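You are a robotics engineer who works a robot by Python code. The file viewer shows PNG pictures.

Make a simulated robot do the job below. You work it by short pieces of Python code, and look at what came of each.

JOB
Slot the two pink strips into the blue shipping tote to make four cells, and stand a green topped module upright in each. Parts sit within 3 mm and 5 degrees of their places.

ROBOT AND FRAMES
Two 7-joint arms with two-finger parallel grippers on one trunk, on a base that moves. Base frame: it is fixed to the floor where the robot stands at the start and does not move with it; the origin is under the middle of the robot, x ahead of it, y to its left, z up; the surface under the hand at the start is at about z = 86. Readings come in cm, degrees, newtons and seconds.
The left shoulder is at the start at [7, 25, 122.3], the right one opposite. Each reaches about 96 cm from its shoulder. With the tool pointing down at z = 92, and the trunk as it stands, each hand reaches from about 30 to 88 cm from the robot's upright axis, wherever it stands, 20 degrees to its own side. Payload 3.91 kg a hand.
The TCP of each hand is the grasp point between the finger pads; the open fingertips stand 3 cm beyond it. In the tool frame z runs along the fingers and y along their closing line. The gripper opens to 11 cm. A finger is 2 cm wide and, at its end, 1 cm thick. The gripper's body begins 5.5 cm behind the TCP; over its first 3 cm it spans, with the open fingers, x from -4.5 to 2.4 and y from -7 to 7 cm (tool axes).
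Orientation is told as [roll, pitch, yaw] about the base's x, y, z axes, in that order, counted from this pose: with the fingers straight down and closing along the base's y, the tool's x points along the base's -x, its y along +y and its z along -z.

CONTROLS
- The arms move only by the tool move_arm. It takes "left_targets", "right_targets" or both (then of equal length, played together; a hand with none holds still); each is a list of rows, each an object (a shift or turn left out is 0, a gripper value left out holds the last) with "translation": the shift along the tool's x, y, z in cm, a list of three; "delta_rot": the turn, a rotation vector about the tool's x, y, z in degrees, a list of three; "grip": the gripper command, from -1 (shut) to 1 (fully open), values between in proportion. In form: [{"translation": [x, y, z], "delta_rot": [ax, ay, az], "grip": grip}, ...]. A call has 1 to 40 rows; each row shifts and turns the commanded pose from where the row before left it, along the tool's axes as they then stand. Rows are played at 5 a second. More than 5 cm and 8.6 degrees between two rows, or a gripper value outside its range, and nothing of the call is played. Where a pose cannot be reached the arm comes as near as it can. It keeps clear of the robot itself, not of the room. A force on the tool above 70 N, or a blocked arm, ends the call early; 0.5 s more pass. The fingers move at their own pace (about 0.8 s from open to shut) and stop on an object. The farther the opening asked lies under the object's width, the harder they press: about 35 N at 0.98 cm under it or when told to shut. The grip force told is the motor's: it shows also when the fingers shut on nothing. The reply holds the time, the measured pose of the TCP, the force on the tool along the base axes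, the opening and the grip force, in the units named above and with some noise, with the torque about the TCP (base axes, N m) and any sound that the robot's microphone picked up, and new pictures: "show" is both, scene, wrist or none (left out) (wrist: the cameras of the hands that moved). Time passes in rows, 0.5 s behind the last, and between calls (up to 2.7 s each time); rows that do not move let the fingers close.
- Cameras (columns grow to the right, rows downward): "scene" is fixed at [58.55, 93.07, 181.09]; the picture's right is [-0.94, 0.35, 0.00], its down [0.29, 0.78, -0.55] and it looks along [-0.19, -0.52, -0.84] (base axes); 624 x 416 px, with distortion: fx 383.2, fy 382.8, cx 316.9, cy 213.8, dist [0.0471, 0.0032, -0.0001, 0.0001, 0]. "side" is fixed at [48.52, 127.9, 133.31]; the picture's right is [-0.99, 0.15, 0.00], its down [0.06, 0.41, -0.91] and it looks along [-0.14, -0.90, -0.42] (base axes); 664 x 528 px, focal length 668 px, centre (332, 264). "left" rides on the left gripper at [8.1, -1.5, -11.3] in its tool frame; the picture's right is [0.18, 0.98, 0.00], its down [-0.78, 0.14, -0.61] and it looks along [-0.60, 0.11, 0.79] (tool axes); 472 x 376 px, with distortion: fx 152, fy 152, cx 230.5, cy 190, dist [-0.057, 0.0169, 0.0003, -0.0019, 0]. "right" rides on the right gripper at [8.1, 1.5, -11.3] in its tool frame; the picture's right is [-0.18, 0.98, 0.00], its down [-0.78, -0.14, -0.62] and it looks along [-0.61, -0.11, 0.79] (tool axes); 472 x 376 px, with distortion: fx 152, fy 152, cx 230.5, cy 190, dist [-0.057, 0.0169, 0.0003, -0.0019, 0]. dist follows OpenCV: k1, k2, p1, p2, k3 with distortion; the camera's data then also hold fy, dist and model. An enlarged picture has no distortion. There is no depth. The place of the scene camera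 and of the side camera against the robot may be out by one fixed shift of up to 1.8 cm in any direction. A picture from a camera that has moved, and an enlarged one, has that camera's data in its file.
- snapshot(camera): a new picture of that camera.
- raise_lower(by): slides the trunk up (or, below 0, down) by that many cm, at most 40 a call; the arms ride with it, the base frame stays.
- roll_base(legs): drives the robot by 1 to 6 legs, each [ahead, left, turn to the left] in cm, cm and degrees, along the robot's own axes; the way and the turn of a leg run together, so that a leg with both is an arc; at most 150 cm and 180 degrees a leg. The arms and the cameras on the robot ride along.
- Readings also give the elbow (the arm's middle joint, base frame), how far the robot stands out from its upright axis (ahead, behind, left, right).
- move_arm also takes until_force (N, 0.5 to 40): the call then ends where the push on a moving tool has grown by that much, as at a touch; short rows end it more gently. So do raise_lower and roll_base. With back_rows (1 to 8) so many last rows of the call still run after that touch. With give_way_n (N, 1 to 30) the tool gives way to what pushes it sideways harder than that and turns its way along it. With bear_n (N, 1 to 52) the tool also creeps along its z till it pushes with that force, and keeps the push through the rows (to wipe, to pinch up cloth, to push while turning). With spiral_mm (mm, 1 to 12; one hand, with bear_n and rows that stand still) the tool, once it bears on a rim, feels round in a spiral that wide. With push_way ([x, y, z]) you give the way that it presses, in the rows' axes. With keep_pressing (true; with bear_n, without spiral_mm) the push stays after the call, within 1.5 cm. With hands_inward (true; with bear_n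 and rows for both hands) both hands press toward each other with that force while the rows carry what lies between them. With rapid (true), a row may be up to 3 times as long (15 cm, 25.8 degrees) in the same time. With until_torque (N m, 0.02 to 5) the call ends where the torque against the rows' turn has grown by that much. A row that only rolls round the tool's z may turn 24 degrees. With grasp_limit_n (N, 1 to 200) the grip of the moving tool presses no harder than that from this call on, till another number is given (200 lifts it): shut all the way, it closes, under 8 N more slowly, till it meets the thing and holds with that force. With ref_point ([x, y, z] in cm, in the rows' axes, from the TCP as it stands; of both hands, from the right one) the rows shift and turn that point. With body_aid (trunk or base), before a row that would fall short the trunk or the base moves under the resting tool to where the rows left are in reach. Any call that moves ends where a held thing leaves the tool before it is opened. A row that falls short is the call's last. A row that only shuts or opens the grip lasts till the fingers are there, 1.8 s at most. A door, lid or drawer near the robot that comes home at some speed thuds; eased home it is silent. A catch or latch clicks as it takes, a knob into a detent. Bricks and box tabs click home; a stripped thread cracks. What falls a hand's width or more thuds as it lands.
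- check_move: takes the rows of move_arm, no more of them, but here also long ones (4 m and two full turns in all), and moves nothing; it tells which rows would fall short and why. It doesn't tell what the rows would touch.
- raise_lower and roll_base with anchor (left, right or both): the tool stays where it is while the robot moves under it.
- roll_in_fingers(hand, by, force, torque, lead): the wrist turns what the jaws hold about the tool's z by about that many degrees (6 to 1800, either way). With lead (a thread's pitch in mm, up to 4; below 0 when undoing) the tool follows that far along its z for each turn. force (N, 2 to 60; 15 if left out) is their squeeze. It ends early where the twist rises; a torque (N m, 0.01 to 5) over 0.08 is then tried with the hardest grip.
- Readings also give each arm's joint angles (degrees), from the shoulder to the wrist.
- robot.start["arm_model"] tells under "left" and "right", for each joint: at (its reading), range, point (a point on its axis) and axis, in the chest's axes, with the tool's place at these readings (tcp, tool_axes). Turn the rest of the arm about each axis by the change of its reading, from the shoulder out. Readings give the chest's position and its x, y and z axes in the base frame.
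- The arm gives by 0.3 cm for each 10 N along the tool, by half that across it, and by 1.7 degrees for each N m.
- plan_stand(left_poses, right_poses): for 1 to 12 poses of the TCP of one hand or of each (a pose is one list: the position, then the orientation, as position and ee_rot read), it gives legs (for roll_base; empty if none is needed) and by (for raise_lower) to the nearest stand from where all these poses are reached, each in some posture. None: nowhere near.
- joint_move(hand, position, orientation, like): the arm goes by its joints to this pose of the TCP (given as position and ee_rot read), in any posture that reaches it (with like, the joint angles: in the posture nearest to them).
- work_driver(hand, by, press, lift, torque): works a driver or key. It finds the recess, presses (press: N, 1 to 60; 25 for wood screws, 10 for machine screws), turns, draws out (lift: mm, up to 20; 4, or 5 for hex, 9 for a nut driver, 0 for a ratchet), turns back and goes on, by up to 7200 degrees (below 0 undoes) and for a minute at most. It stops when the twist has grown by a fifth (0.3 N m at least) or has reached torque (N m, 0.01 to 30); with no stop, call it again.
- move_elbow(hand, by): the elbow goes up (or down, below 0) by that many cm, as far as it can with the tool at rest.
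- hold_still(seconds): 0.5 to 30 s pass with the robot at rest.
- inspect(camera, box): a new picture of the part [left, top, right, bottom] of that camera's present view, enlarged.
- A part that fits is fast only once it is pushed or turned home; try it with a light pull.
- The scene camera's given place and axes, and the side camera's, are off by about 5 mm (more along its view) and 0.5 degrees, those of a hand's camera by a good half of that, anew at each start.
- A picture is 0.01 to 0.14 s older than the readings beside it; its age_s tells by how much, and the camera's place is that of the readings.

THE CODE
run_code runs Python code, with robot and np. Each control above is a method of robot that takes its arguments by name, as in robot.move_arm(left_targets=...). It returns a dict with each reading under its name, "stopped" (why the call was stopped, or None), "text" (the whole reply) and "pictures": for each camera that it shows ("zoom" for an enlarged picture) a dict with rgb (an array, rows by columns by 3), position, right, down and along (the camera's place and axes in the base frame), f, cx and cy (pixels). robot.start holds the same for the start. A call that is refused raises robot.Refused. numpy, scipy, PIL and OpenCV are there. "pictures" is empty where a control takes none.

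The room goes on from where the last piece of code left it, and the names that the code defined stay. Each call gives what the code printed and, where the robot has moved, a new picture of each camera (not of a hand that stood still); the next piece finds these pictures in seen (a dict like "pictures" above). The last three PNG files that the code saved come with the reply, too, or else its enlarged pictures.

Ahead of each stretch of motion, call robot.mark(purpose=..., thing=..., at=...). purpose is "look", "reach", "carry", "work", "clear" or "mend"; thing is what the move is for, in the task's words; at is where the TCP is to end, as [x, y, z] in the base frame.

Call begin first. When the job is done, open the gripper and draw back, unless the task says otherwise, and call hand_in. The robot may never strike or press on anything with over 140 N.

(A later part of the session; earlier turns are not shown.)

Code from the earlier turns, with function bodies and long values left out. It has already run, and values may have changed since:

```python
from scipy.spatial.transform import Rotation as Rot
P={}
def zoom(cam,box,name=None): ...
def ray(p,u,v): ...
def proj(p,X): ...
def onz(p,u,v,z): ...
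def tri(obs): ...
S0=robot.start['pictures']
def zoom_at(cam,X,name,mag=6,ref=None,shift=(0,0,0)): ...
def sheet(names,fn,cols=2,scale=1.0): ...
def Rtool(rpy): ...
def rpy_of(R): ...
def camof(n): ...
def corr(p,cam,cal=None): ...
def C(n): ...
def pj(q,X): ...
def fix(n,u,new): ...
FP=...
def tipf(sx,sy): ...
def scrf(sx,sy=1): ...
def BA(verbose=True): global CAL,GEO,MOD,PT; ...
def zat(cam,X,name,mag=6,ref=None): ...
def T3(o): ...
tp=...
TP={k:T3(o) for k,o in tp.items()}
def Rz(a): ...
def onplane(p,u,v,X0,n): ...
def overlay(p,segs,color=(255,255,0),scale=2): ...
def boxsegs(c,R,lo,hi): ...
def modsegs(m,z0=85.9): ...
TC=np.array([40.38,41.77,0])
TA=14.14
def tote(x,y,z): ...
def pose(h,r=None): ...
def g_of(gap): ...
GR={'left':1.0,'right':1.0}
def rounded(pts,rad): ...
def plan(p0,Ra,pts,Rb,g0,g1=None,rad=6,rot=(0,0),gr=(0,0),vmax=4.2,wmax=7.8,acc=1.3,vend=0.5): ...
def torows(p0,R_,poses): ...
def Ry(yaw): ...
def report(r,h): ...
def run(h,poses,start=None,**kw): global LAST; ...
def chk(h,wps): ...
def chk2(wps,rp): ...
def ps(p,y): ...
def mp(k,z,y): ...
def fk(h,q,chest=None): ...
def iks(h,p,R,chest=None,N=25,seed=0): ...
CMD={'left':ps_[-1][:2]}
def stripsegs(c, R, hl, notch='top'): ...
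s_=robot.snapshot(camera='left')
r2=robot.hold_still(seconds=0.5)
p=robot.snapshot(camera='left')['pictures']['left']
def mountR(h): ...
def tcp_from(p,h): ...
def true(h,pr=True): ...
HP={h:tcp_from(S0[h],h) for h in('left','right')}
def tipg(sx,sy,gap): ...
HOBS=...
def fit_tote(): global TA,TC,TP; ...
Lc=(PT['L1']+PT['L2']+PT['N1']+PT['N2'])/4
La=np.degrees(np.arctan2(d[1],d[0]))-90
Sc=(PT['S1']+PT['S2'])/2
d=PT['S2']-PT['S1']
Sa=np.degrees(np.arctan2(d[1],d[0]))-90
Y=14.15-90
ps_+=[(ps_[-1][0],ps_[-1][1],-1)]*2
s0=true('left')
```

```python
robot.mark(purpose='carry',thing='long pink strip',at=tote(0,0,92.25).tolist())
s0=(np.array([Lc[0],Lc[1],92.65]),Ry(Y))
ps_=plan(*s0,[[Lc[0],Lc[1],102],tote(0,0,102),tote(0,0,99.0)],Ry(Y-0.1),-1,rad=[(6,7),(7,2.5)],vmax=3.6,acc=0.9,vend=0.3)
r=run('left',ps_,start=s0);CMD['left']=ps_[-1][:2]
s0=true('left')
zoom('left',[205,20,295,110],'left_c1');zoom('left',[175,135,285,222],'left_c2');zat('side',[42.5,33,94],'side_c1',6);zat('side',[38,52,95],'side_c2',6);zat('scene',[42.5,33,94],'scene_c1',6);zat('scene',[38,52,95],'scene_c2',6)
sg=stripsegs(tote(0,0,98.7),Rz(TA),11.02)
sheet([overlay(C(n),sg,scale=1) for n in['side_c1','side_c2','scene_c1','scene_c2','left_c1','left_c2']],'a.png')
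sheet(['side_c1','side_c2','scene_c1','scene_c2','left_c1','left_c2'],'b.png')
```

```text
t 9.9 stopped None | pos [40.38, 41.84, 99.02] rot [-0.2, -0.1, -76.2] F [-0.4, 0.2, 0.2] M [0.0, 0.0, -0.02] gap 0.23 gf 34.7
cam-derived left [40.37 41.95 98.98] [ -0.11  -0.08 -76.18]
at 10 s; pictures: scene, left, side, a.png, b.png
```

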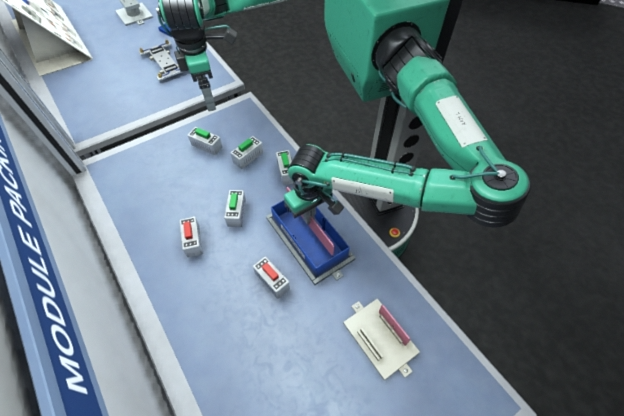

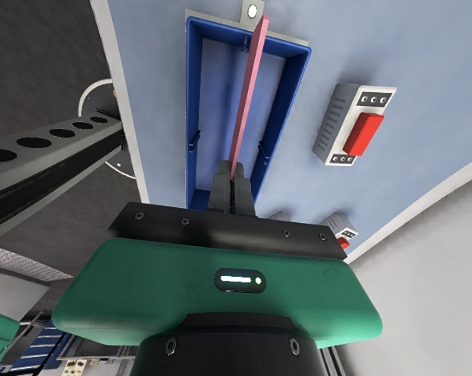

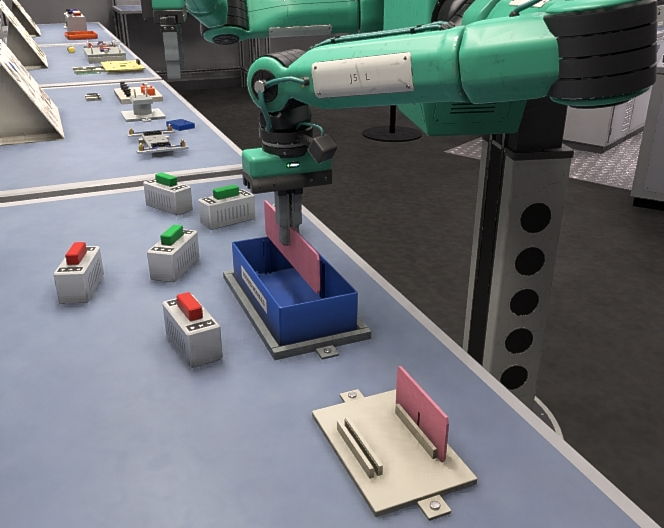

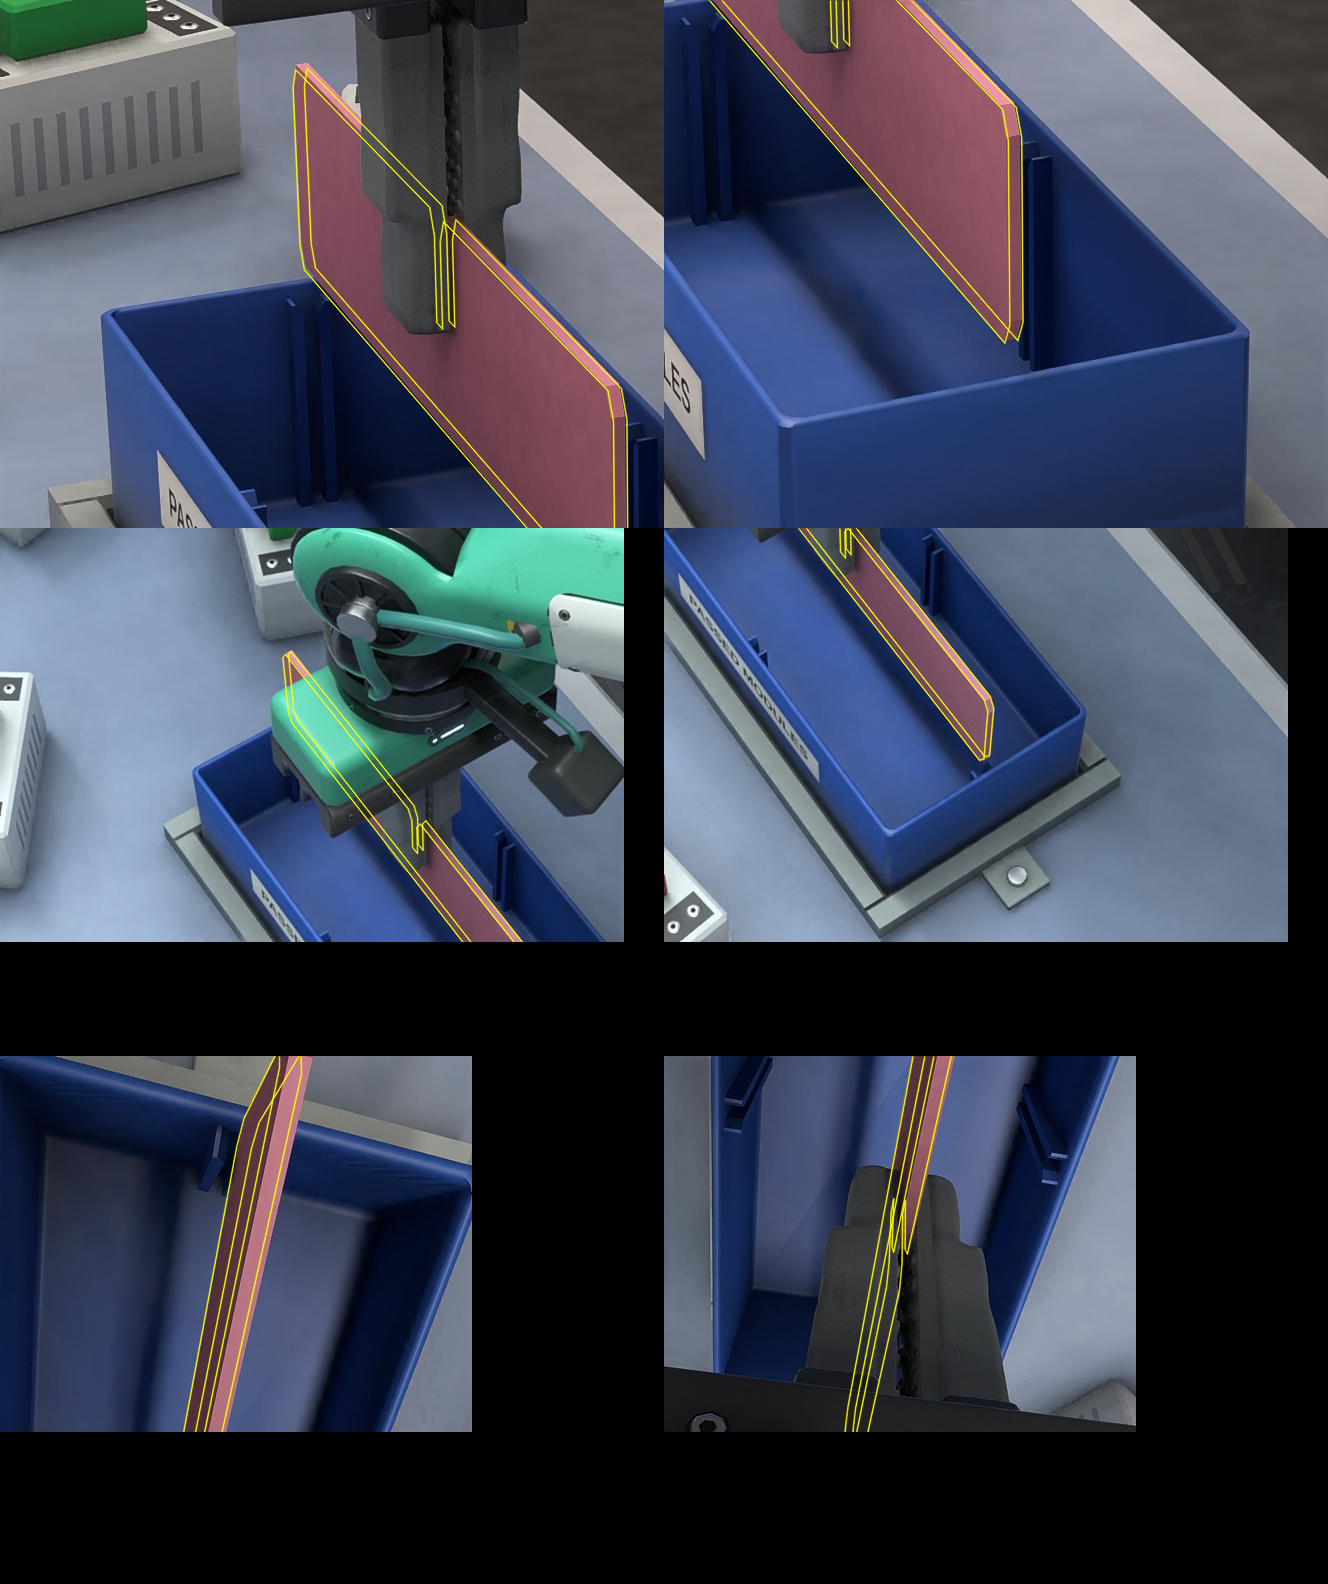

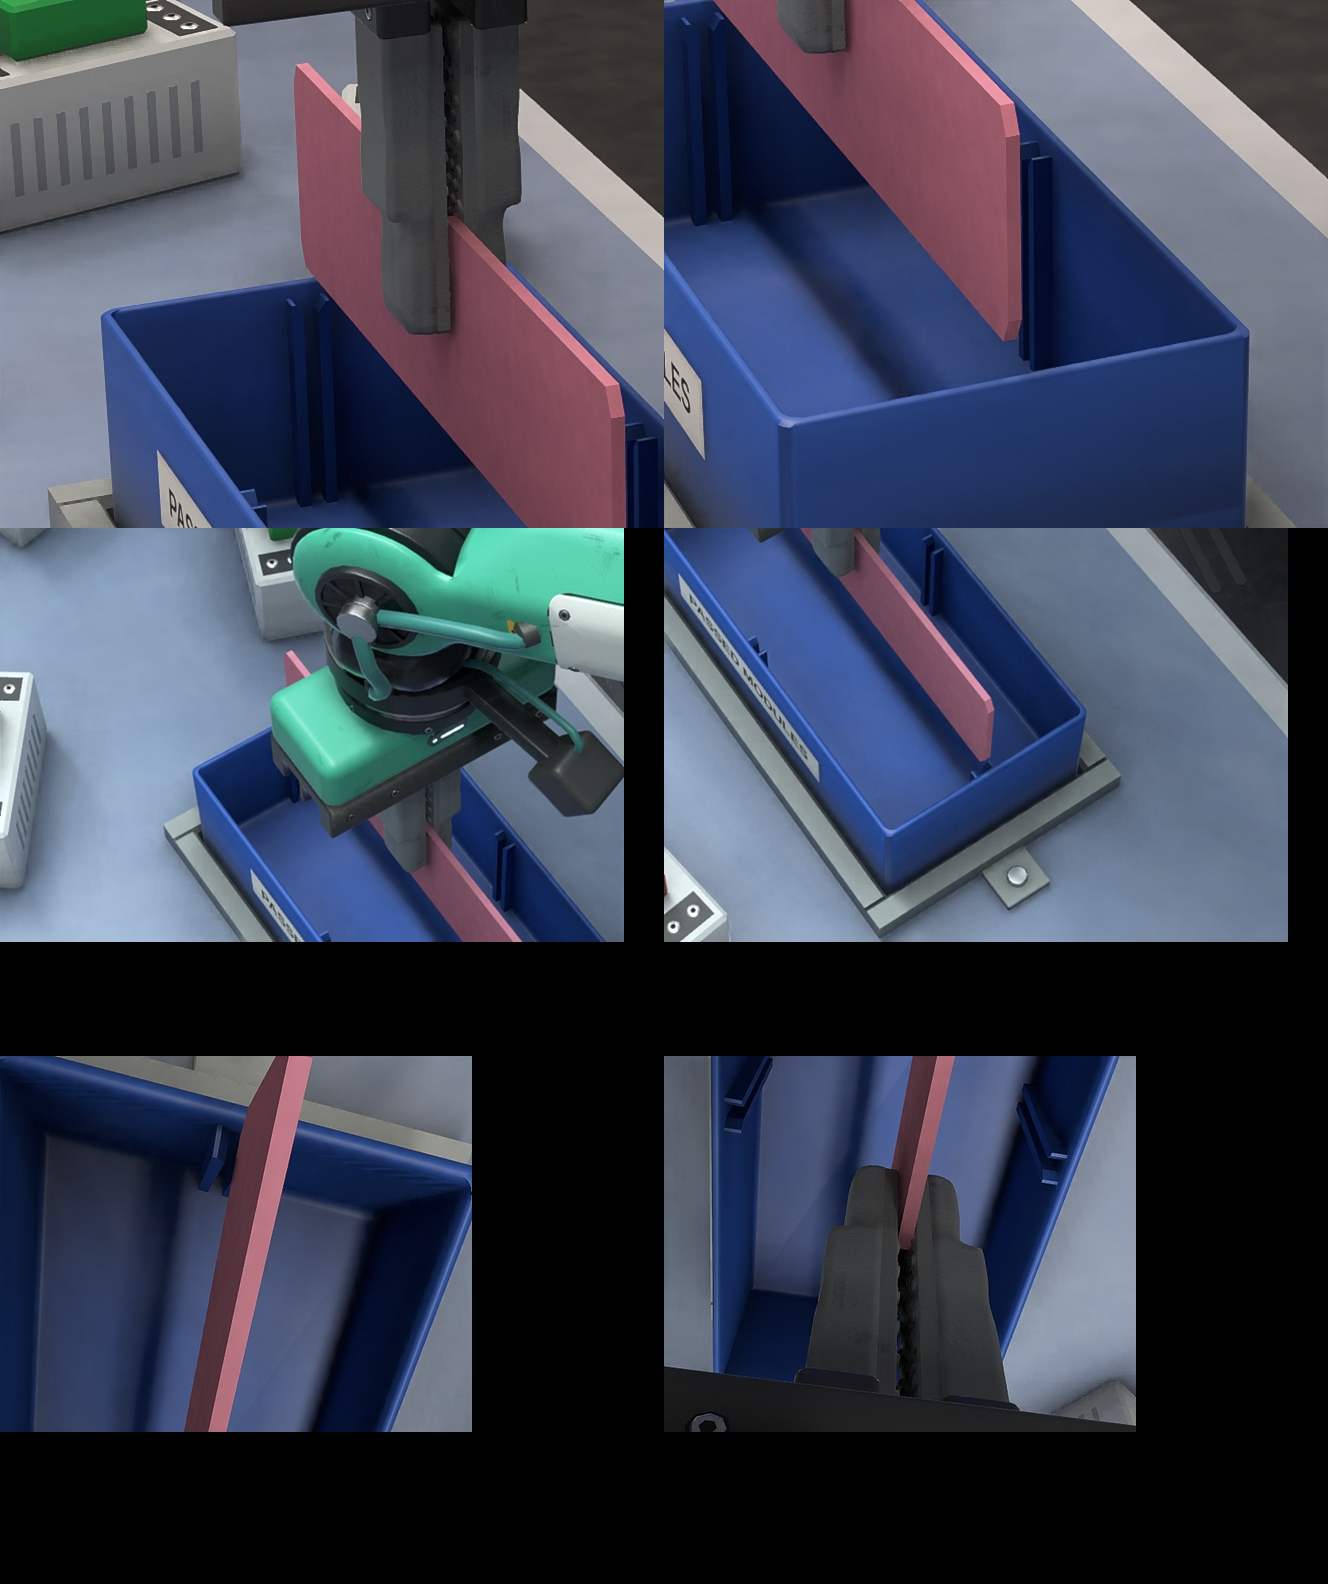

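```python
for k,o in {'far':[('side_c1',302,64),('scene_c1',289,124)],'near':[('side_c2',343,105),('scene_c2',324,169)]}.items():
    X,e=T3(o);print(k,Rz(TA).T@(X-TC),e)
ps_=plan(*CMD['left'],[tote(0,0,98.2),tote(0,0,91.9)],Ry(Y+0.1),-1,rad=0.3,rot=(0,6),vmax=0.5,acc=0.1,vend=0.15)
print(len(ps_))
r=run('left',ps_,start=CMD['left'],until_force=8)
print(r['text'])
true('left')
zat('side',[42.5,33,91],'side_d1',6);zat('scene',[39,47,91],'scene_d2',5);zoom('left',[165,0,335,215],'left_d1')
```

```text
far [  0.   -10.6   98.86] [0. 0.]
near [ 0.02 10.76 98.8 ] [0.04 0.04]
17
t 14.1 stopped stopped in row 17 (left hand): the force on the tool changed by as much as was asked; the commanded pose now lies on the row's line, as far along as the tool got | pos [40.29, 41.9, 92.17] rot [-0.1, -0.2, -75.7] F [1.1, 0.0, 1.6] M [-0.02, -0.04, -0.03] gap 0.23 gf 34.3
time: 14.1
left_position: [40.29, 41.9, 92.17]
left_ee_rot: [-0.1, -0.2, -75.7]
left_contact_force: [1.1, 0.0, 1.6]
left_moment: [-0.02, -0.04, -0.03]
left_finger_gap: 0.23
left_grip_force: 34.3
left_joint angles: [-48.3, 101.5, 24.5, 126.0, 81.5, -65.7, -30.8]
left_elbow: [14.66, 63.77, 126.86]
right_position: [56.11, 6.77, 116.94]
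right_ee_rot: [-0.1, 0.1, 0.0]
right_contact_force: [-0.4, 0.5, 0.5]
right_moment: [-0.01, 0.01, 0.0]
right_finger_gap: 10.99
right_grip_force: 0.1
right_joint angles: [86.1, 3.9, -63.8, 84.8, 83.1, -115.3, 78.5]
right_elbow: [47.13, -25.87, 120.44]
left joints allow a turn about the tool's z of: [140.0, -200.0]
trunk travel left (down, up): [-65.9, 28.1]
robot x, y, heading: [0.18, 0.08, 0.0]
stands out: [60.7, 29.0, 72.3, 33.2]
chest position: [0.36, 0.11, 122.36]
chest axes: [[1.0, -0.0001, -0.0034], [0.0001, 1.0, -0.0018], [0.0034, 0.0018, 1.0]]
stopped in row 17 (left hand): the force on the tool changed by as much as was asked; the commanded pose now lies on the row's line, as far along as the tool got
cam-derived left [40.36 41.81 92.26] [ -0.23  -0.13 -75.66]
at 14 s; pictures: scene, left, side, 102_zoom.png, 103_zoom.png, 104_zoom.png
```

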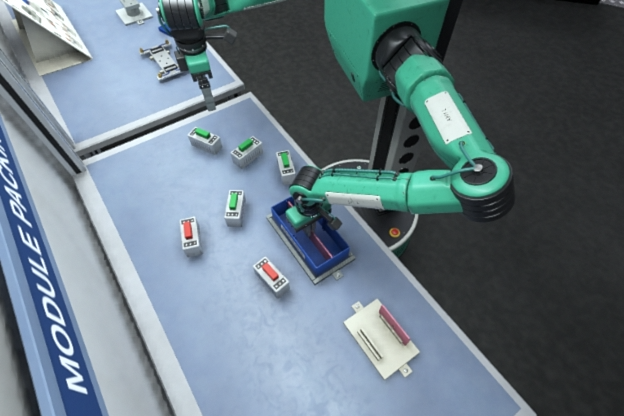

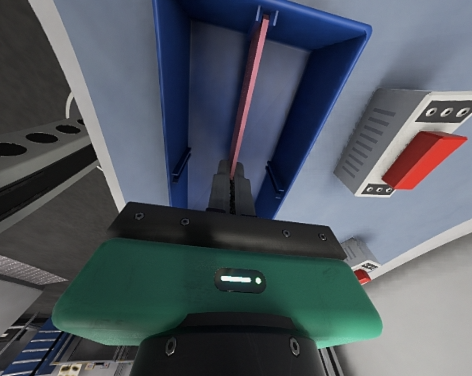

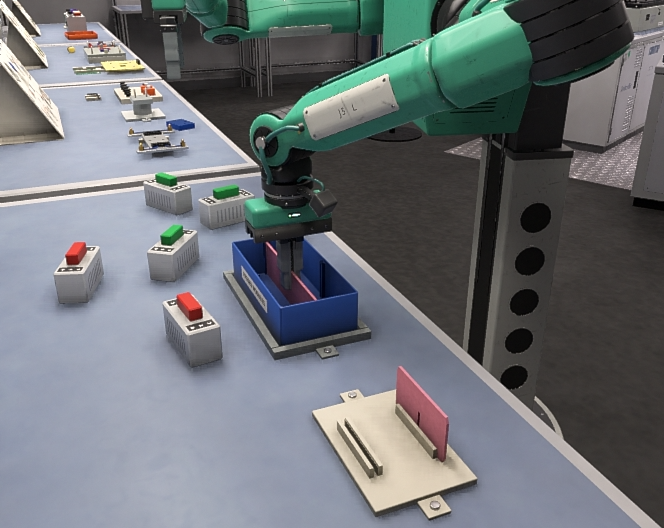

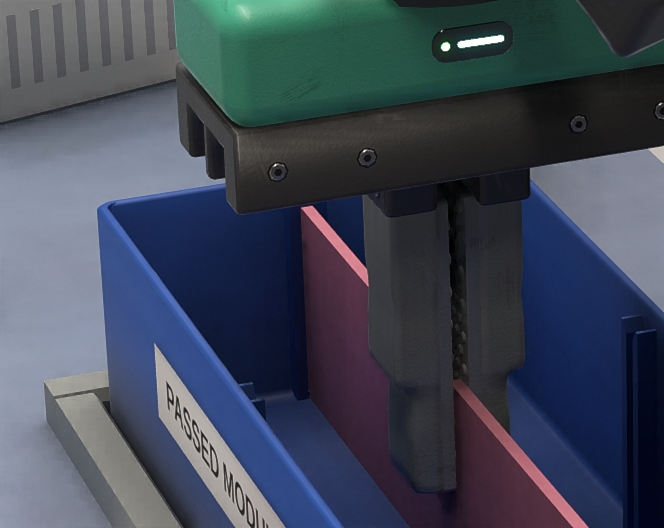

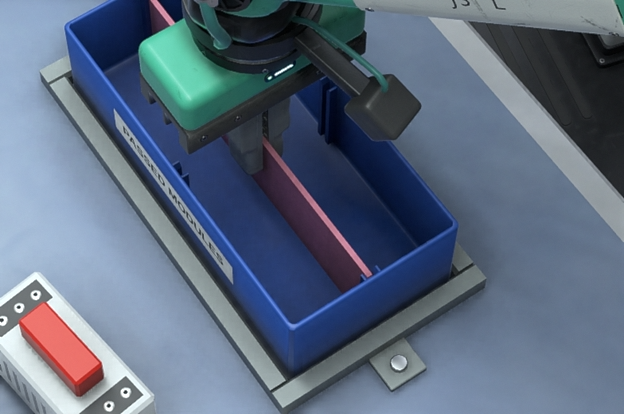

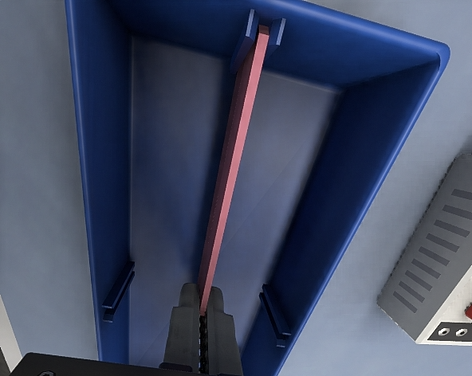

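```python
def best(h):
    a,Ra=pose(h);b,Rb=true(h,False)
    return (a+b)/2,Rot.from_matrix([Ra,Rb]).mean().as_matrix()
s0=(best('left')[0],Ry(Y+0.1))
Sg=Sc+Rz(14.15)@[0,-1.9,0]
robot.mark(purpose='clear',thing='long pink strip',at=tote(0,0,97).tolist())
ps_=[(s0[0],s0[1],g_of(2.6))]
r=run('left',ps_,start=s0)
robot.mark(purpose='reach',thing='short pink strip',at=[Sg[0],Sg[1],92.65])
ps_=plan(*s0,[tote(0,0,101),[Sg[0],Sg[1],101],[Sg[0],Sg[1],96.3]],Ry(Y),g_of(2.6),rad=[(4.5,7),(7,4)],vmax=4,acc=1.1,vend=0.4)
r=run('left',ps_,start=s0);CMD['left']=ps_[-1][:2]
print(Sg);true('left')
zat('side',Sc+[0,0,-0.5],'side_e1',6);zoom('left',[175,55,295,215],'left_e1')
def fingsegs(p,R,gap):
    return sum([boxsegs(p,R,[-1,s*(gap/2+.09),0.3],[1,s*(gap/2+1),2.97]) for s in(-1,1)],[])
sg=stripsegs(Sc,Rz(14.15),5.03,'bottom')+fingsegs(*CMD['left'],r['left_finger_gap'])
sheet([overlay(C(n),sg,scale=1.5) for n in['side_e1','left_e1']],'a.png')
```

```text
t 14.7 stopped None | pos [40.27, 41.94, 92.13] rot [-0.2, -0.2, -75.7] F [-0.3, -0.3, -0.6] M [0.02, -0.04, -0.03] gap 2.65 gf 0.1
    left_mean force: [0.31, 0.05, 0.35]
    right_mean force: [0.12, 0.03, 0.21]
t 17.8 stopped None | pos [30.36, 71.32, 96.34] rot [-0.2, -0.2, -75.7] F [-0.3, 0.3, -0.4] M [-0.02, 0.0, 0.02] gap 2.65 gf 0.1
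[30.35 71.31 92.35]
cam-derived left [30.28 71.4  96.38] [ -0.21  -0.25 -75.76]
at 18 s; pictures: scene, left, side, a.png
```

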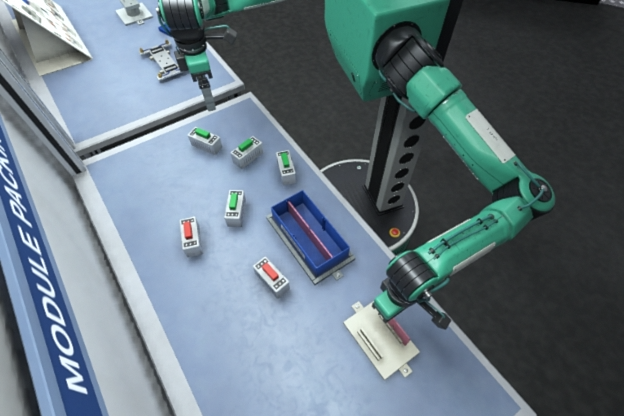

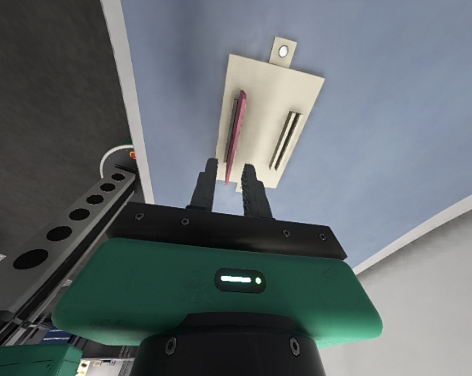

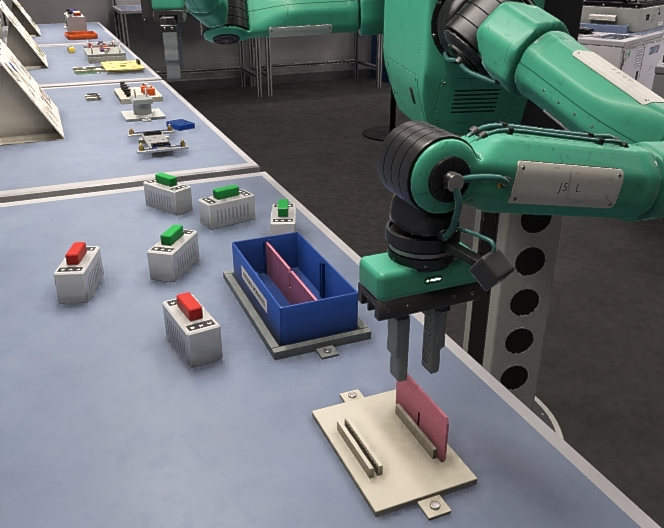

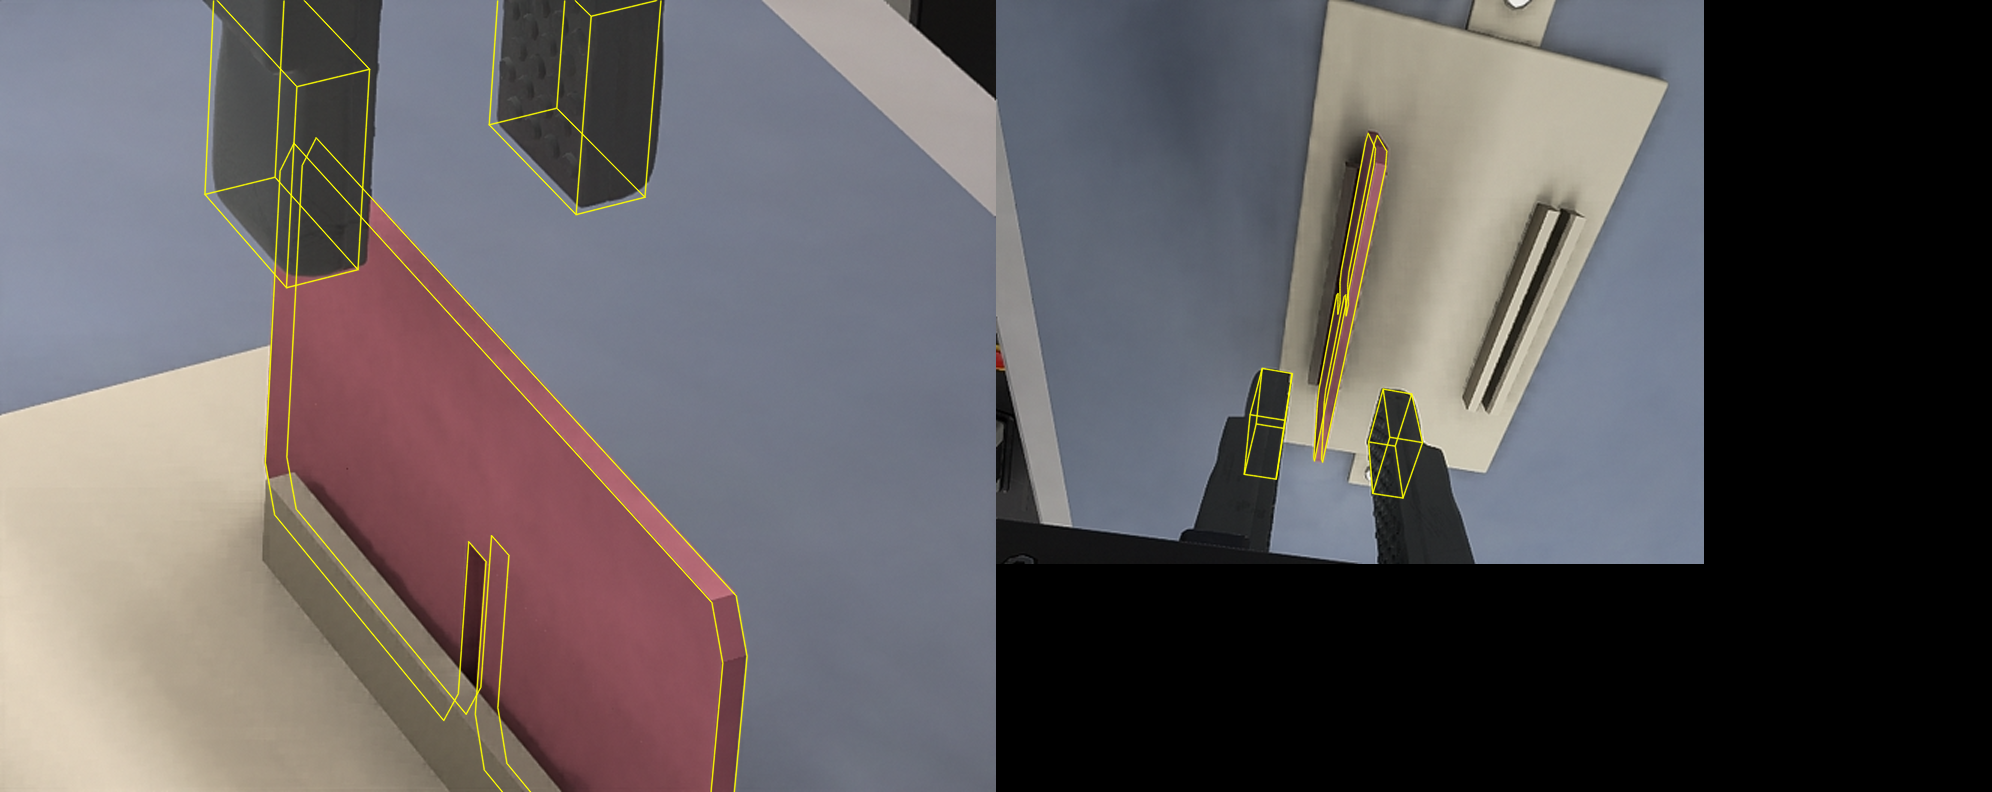

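```python
s0=(CMD['left'][0]+[-0.07,0,0.06],Rtool([-0.2,-0.2,Y+0.1]))
ps_=plan(*s0,[[Sg[0],Sg[1],92.65]],Ry(Y),GR['left'],g_of(1.8),vmax=1.5,acc=0.6,vend=0.3)
ps_+=[(ps_[-1][0],ps_[-1][1],-1)]*2
r=run('left',ps_,start=s0);CMD['left']=ps_[-1][:2];true('left')
zat('side',[41,40,90.5],'side_f1',5);zat('scene',[40.4,41.8,91],'scene_f1',4.4)
def totesegs():
    s=boxsegs(TC,Rz(TA),[-5.21,-11.23,92.66],[5.21,11.23,92.67]);return s
sg=stripsegs(tote(0,0,91.95),Rz(TA),11.02)+totesegs()
sheet([overlay(C(n),sg,scale=1.5) for n in['side_f1','scene_f1']],'a.png')
```

```text
t 19.8 stopped None | pos [30.4, 71.36, 92.56] rot [0.0, 0.0, -76.0] F [-0.8, -0.2, -0.4] M [-0.04, 0.01, 0.02] gap 0.2 gf 34.6
    left_mean force: [-0.16, -0.04, 0.32]
    right_mean force: [-0.31, -0.1, 0.19]
cam-derived left [30.52 71.43 92.5 ] [  0.02  -0.08 -76.11]
at 20 s; pictures: scene, left, side, a.png
```

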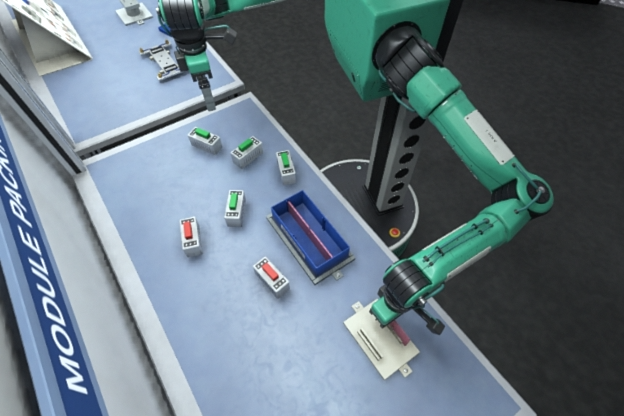

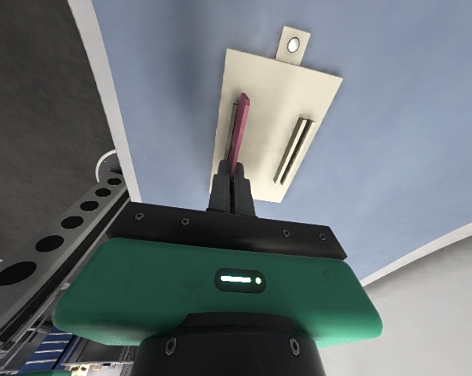

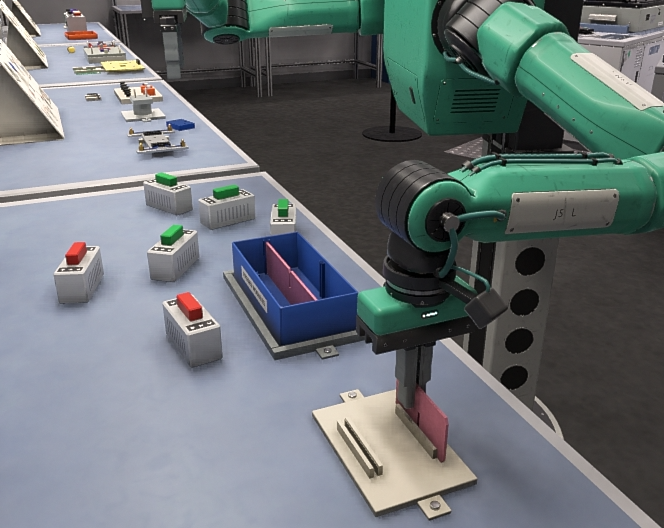

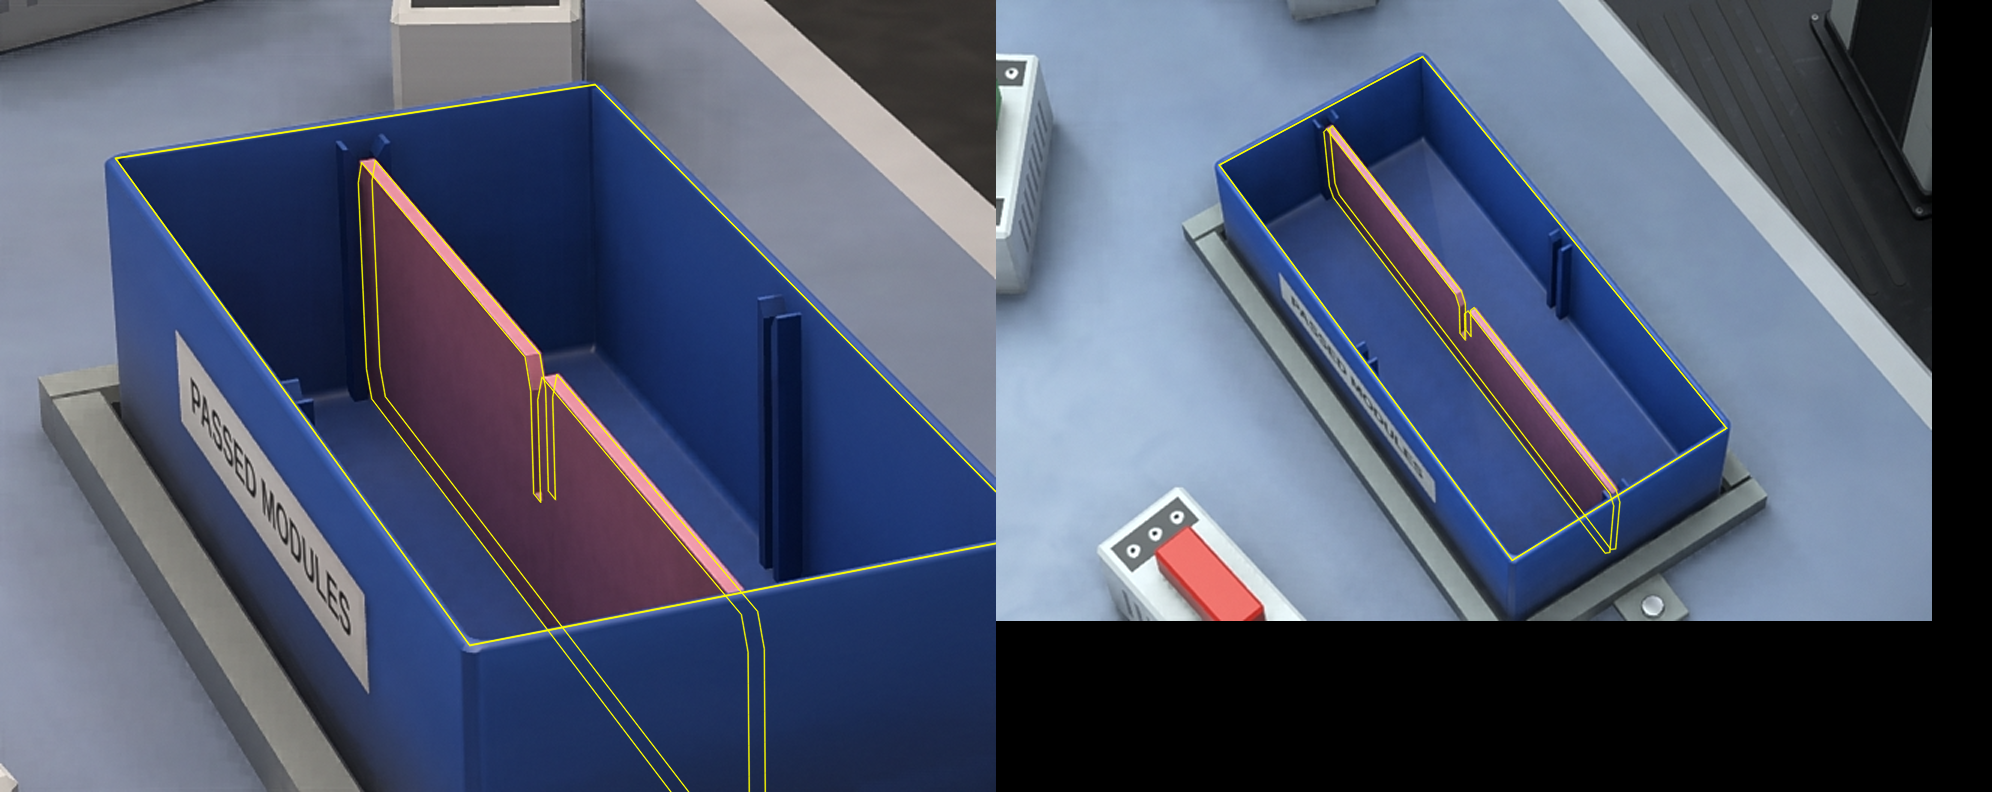

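```python
robot.mark(purpose='carry',thing='short pink strip',at=tote(1.9,0,92.2).tolist())
s0=(CMD['left'][0]+[0.04,0.01,0],Ry(Y-0.1))
ps_=plan(*s0,[[s0[0][0],s0[0][1],102],tote(1.9,0,102),tote(1.9,0,99.0)],Ry(TA),-1,rad=[(6,7),(7,2.5)],rot=(3.5,1),vmax=3.6,acc=0.9,vend=0.3)
r=run('left',ps_,start=s0);CMD['left']=ps_[-1][:2];true('left')
zat('side',tote(0,0,95),'side_g1',6);zat('scene',tote(0,0,95),'scene_g1',6);zoom('left',[185,75,305,200],'left_g1')
sg=stripsegs(tote(0,0,98.7),Rz(TA+90),5.03,'bottom')
sheet([overlay(C(n),sg,scale=1.5) for n in['side_g1','scene_g1']],'a.png')
sheet(['side_g1','scene_g1','left_g1'],'b.png',3)
```

```text
t 23.8 stopped None | pos [42.3, 42.34, 98.93] rot [0.3, 0.0, 14.4] F [0.6, -0.4, 0.6] M [-0.01, 0.0, 0.04] gap 0.2 gf 34.9
cam-derived left [42.14 42.5  98.97] [ 0.31 -0.11 14.26]
at 24 s; pictures: scene, left, side, a.png, b.png
```

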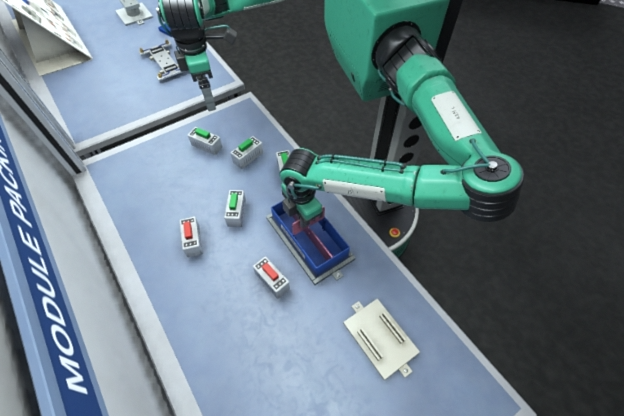

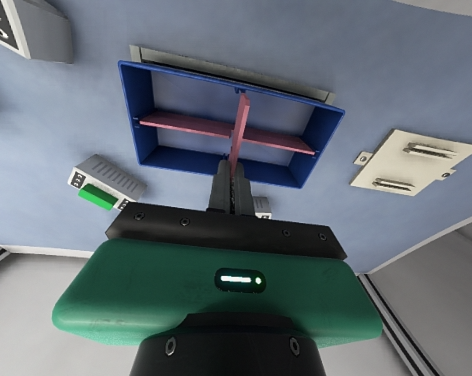

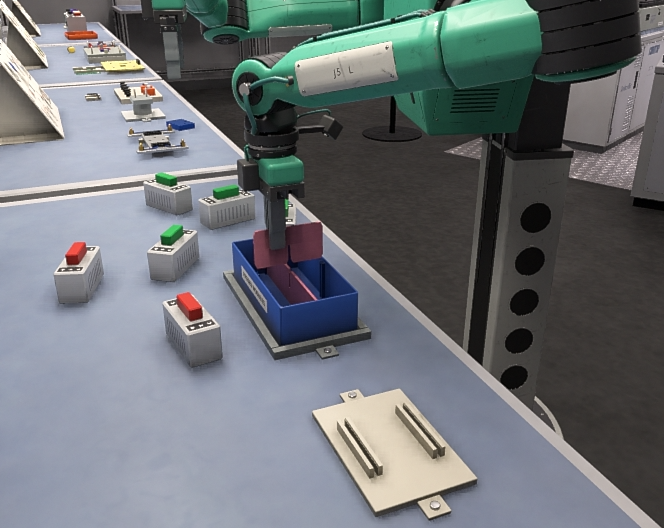

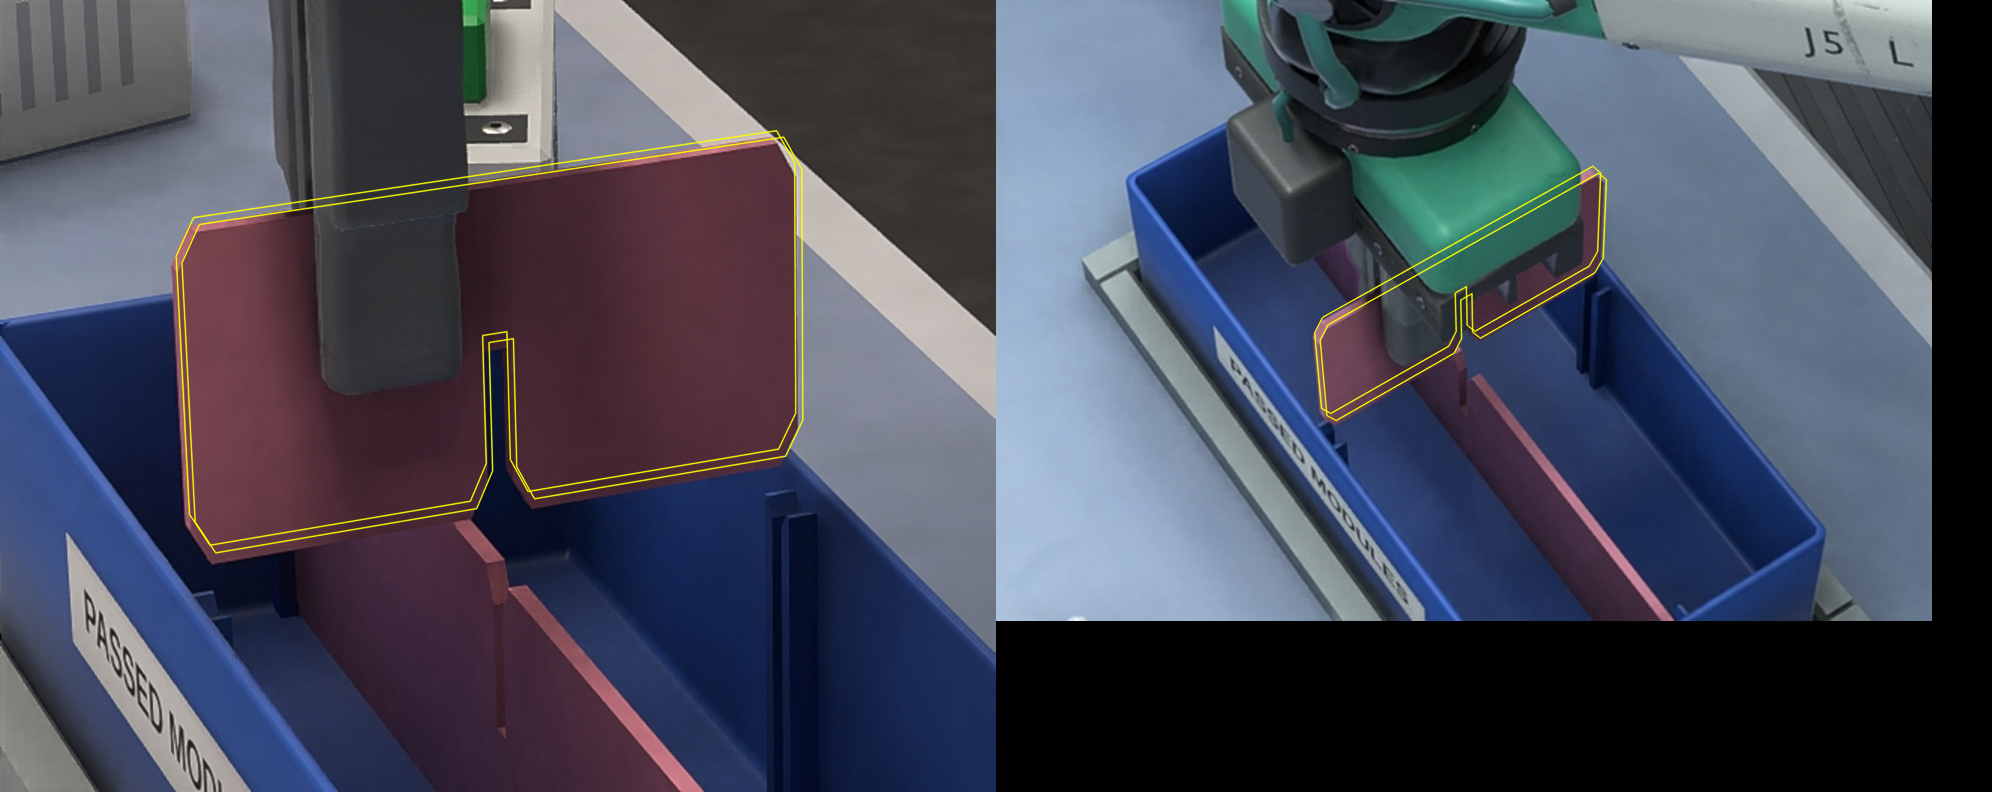

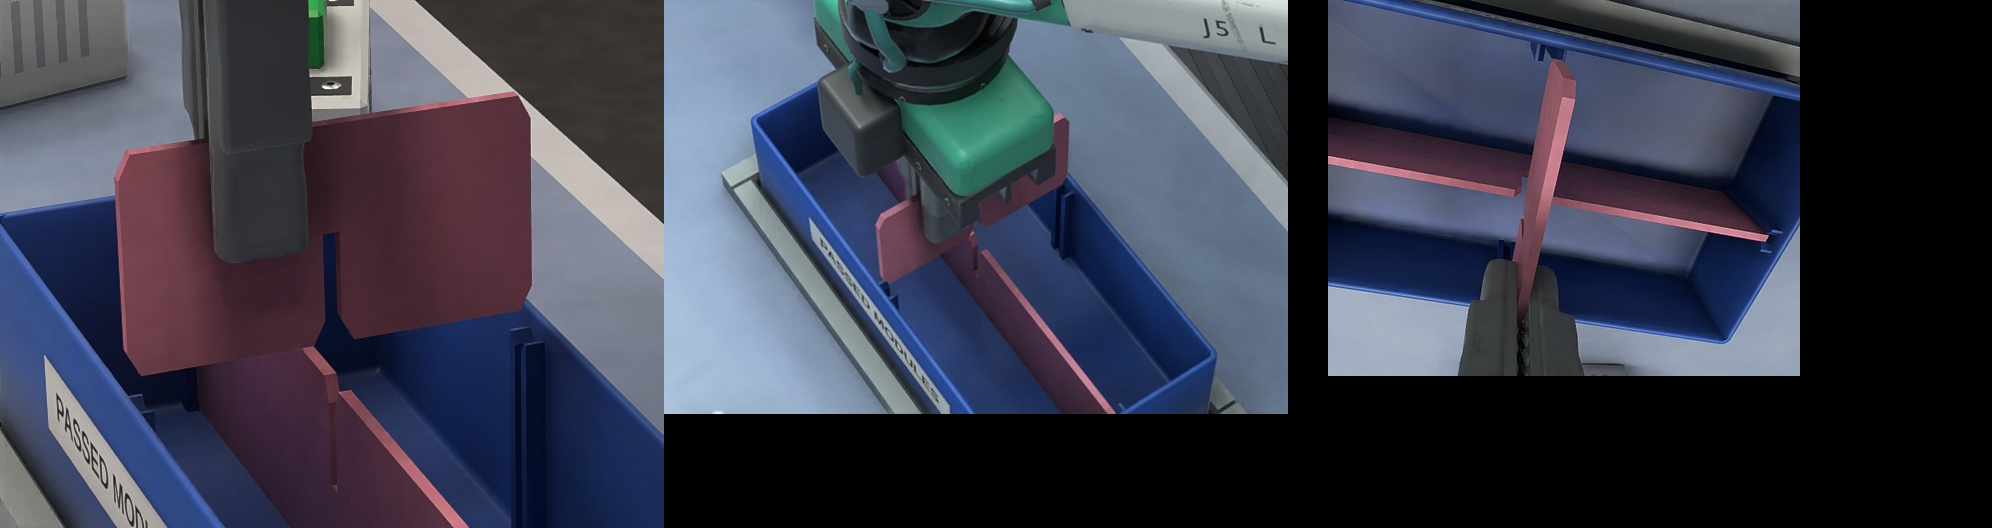

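```python
E=[]
for k,o in {'+x':[('side_g1',129,152),('scene_g1',217.5,213)],'-x':[('side_g1',516,94),('scene_g1',396.5,114)]}.items():
    X,e=T3(o);E.append(Rz(TA).T@(X-TC));print(k,E[-1],e)
off=np.mean(E,0);off[2]=0;off[1]+=0.03;print(off)
assert np.abs(off).max()<0.25
s0=(CMD['left'][0]+Rz(TA)@off,Rtool([0.2,0,TA+0.15]))
ps_=plan(*s0,[tote(1.9,0,98.4),tote(1.9,0,91.9)],Ry(TA),-1,rad=0.3,rot=(0,6),vmax=0.5,acc=0.1,vend=0.15)
r=run('left',ps_,start=s0,until_force=8);true('left')
zat('side',tote(0,0,92),'side_h1',6);zat('scene',tote(0,0,92),'scene_h1',6);zoom('left',[165,65,325,200],'left_h1')
sg=stripsegs(tote(0,0,91.95),Rz(TA+90),5.03,'bottom')+totesegs()
sheet([overlay(C(n),sg,scale=1) for n in['side_h1','scene_h1']]+['left_h1'],'a.png',3)
```

```text
+x [ 4.72 -0.16 98.51] [0. 0.]
-x [-4.66 -0.1  98.54] [0.01 0.01]
[ 0.03 -0.1   0.  ]
t 27.9 stopped stopped in row 17 (left hand): the force on the tool changed by as much as was asked; the commanded pose now lies on the row's line, as far along as the tool got | pos [42.34, 42.51, 92.32] rot [0.0, -0.1, 14.0] F [0.3, -0.4, 1.3] M [-0.02, 0.09, 0.02] gap 0.2 gf 34.7
cam-derived left [42.16 42.6  92.22] [-0.12 -0.19 13.91]
at 28 s; pictures: scene, left, side, a.png
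```

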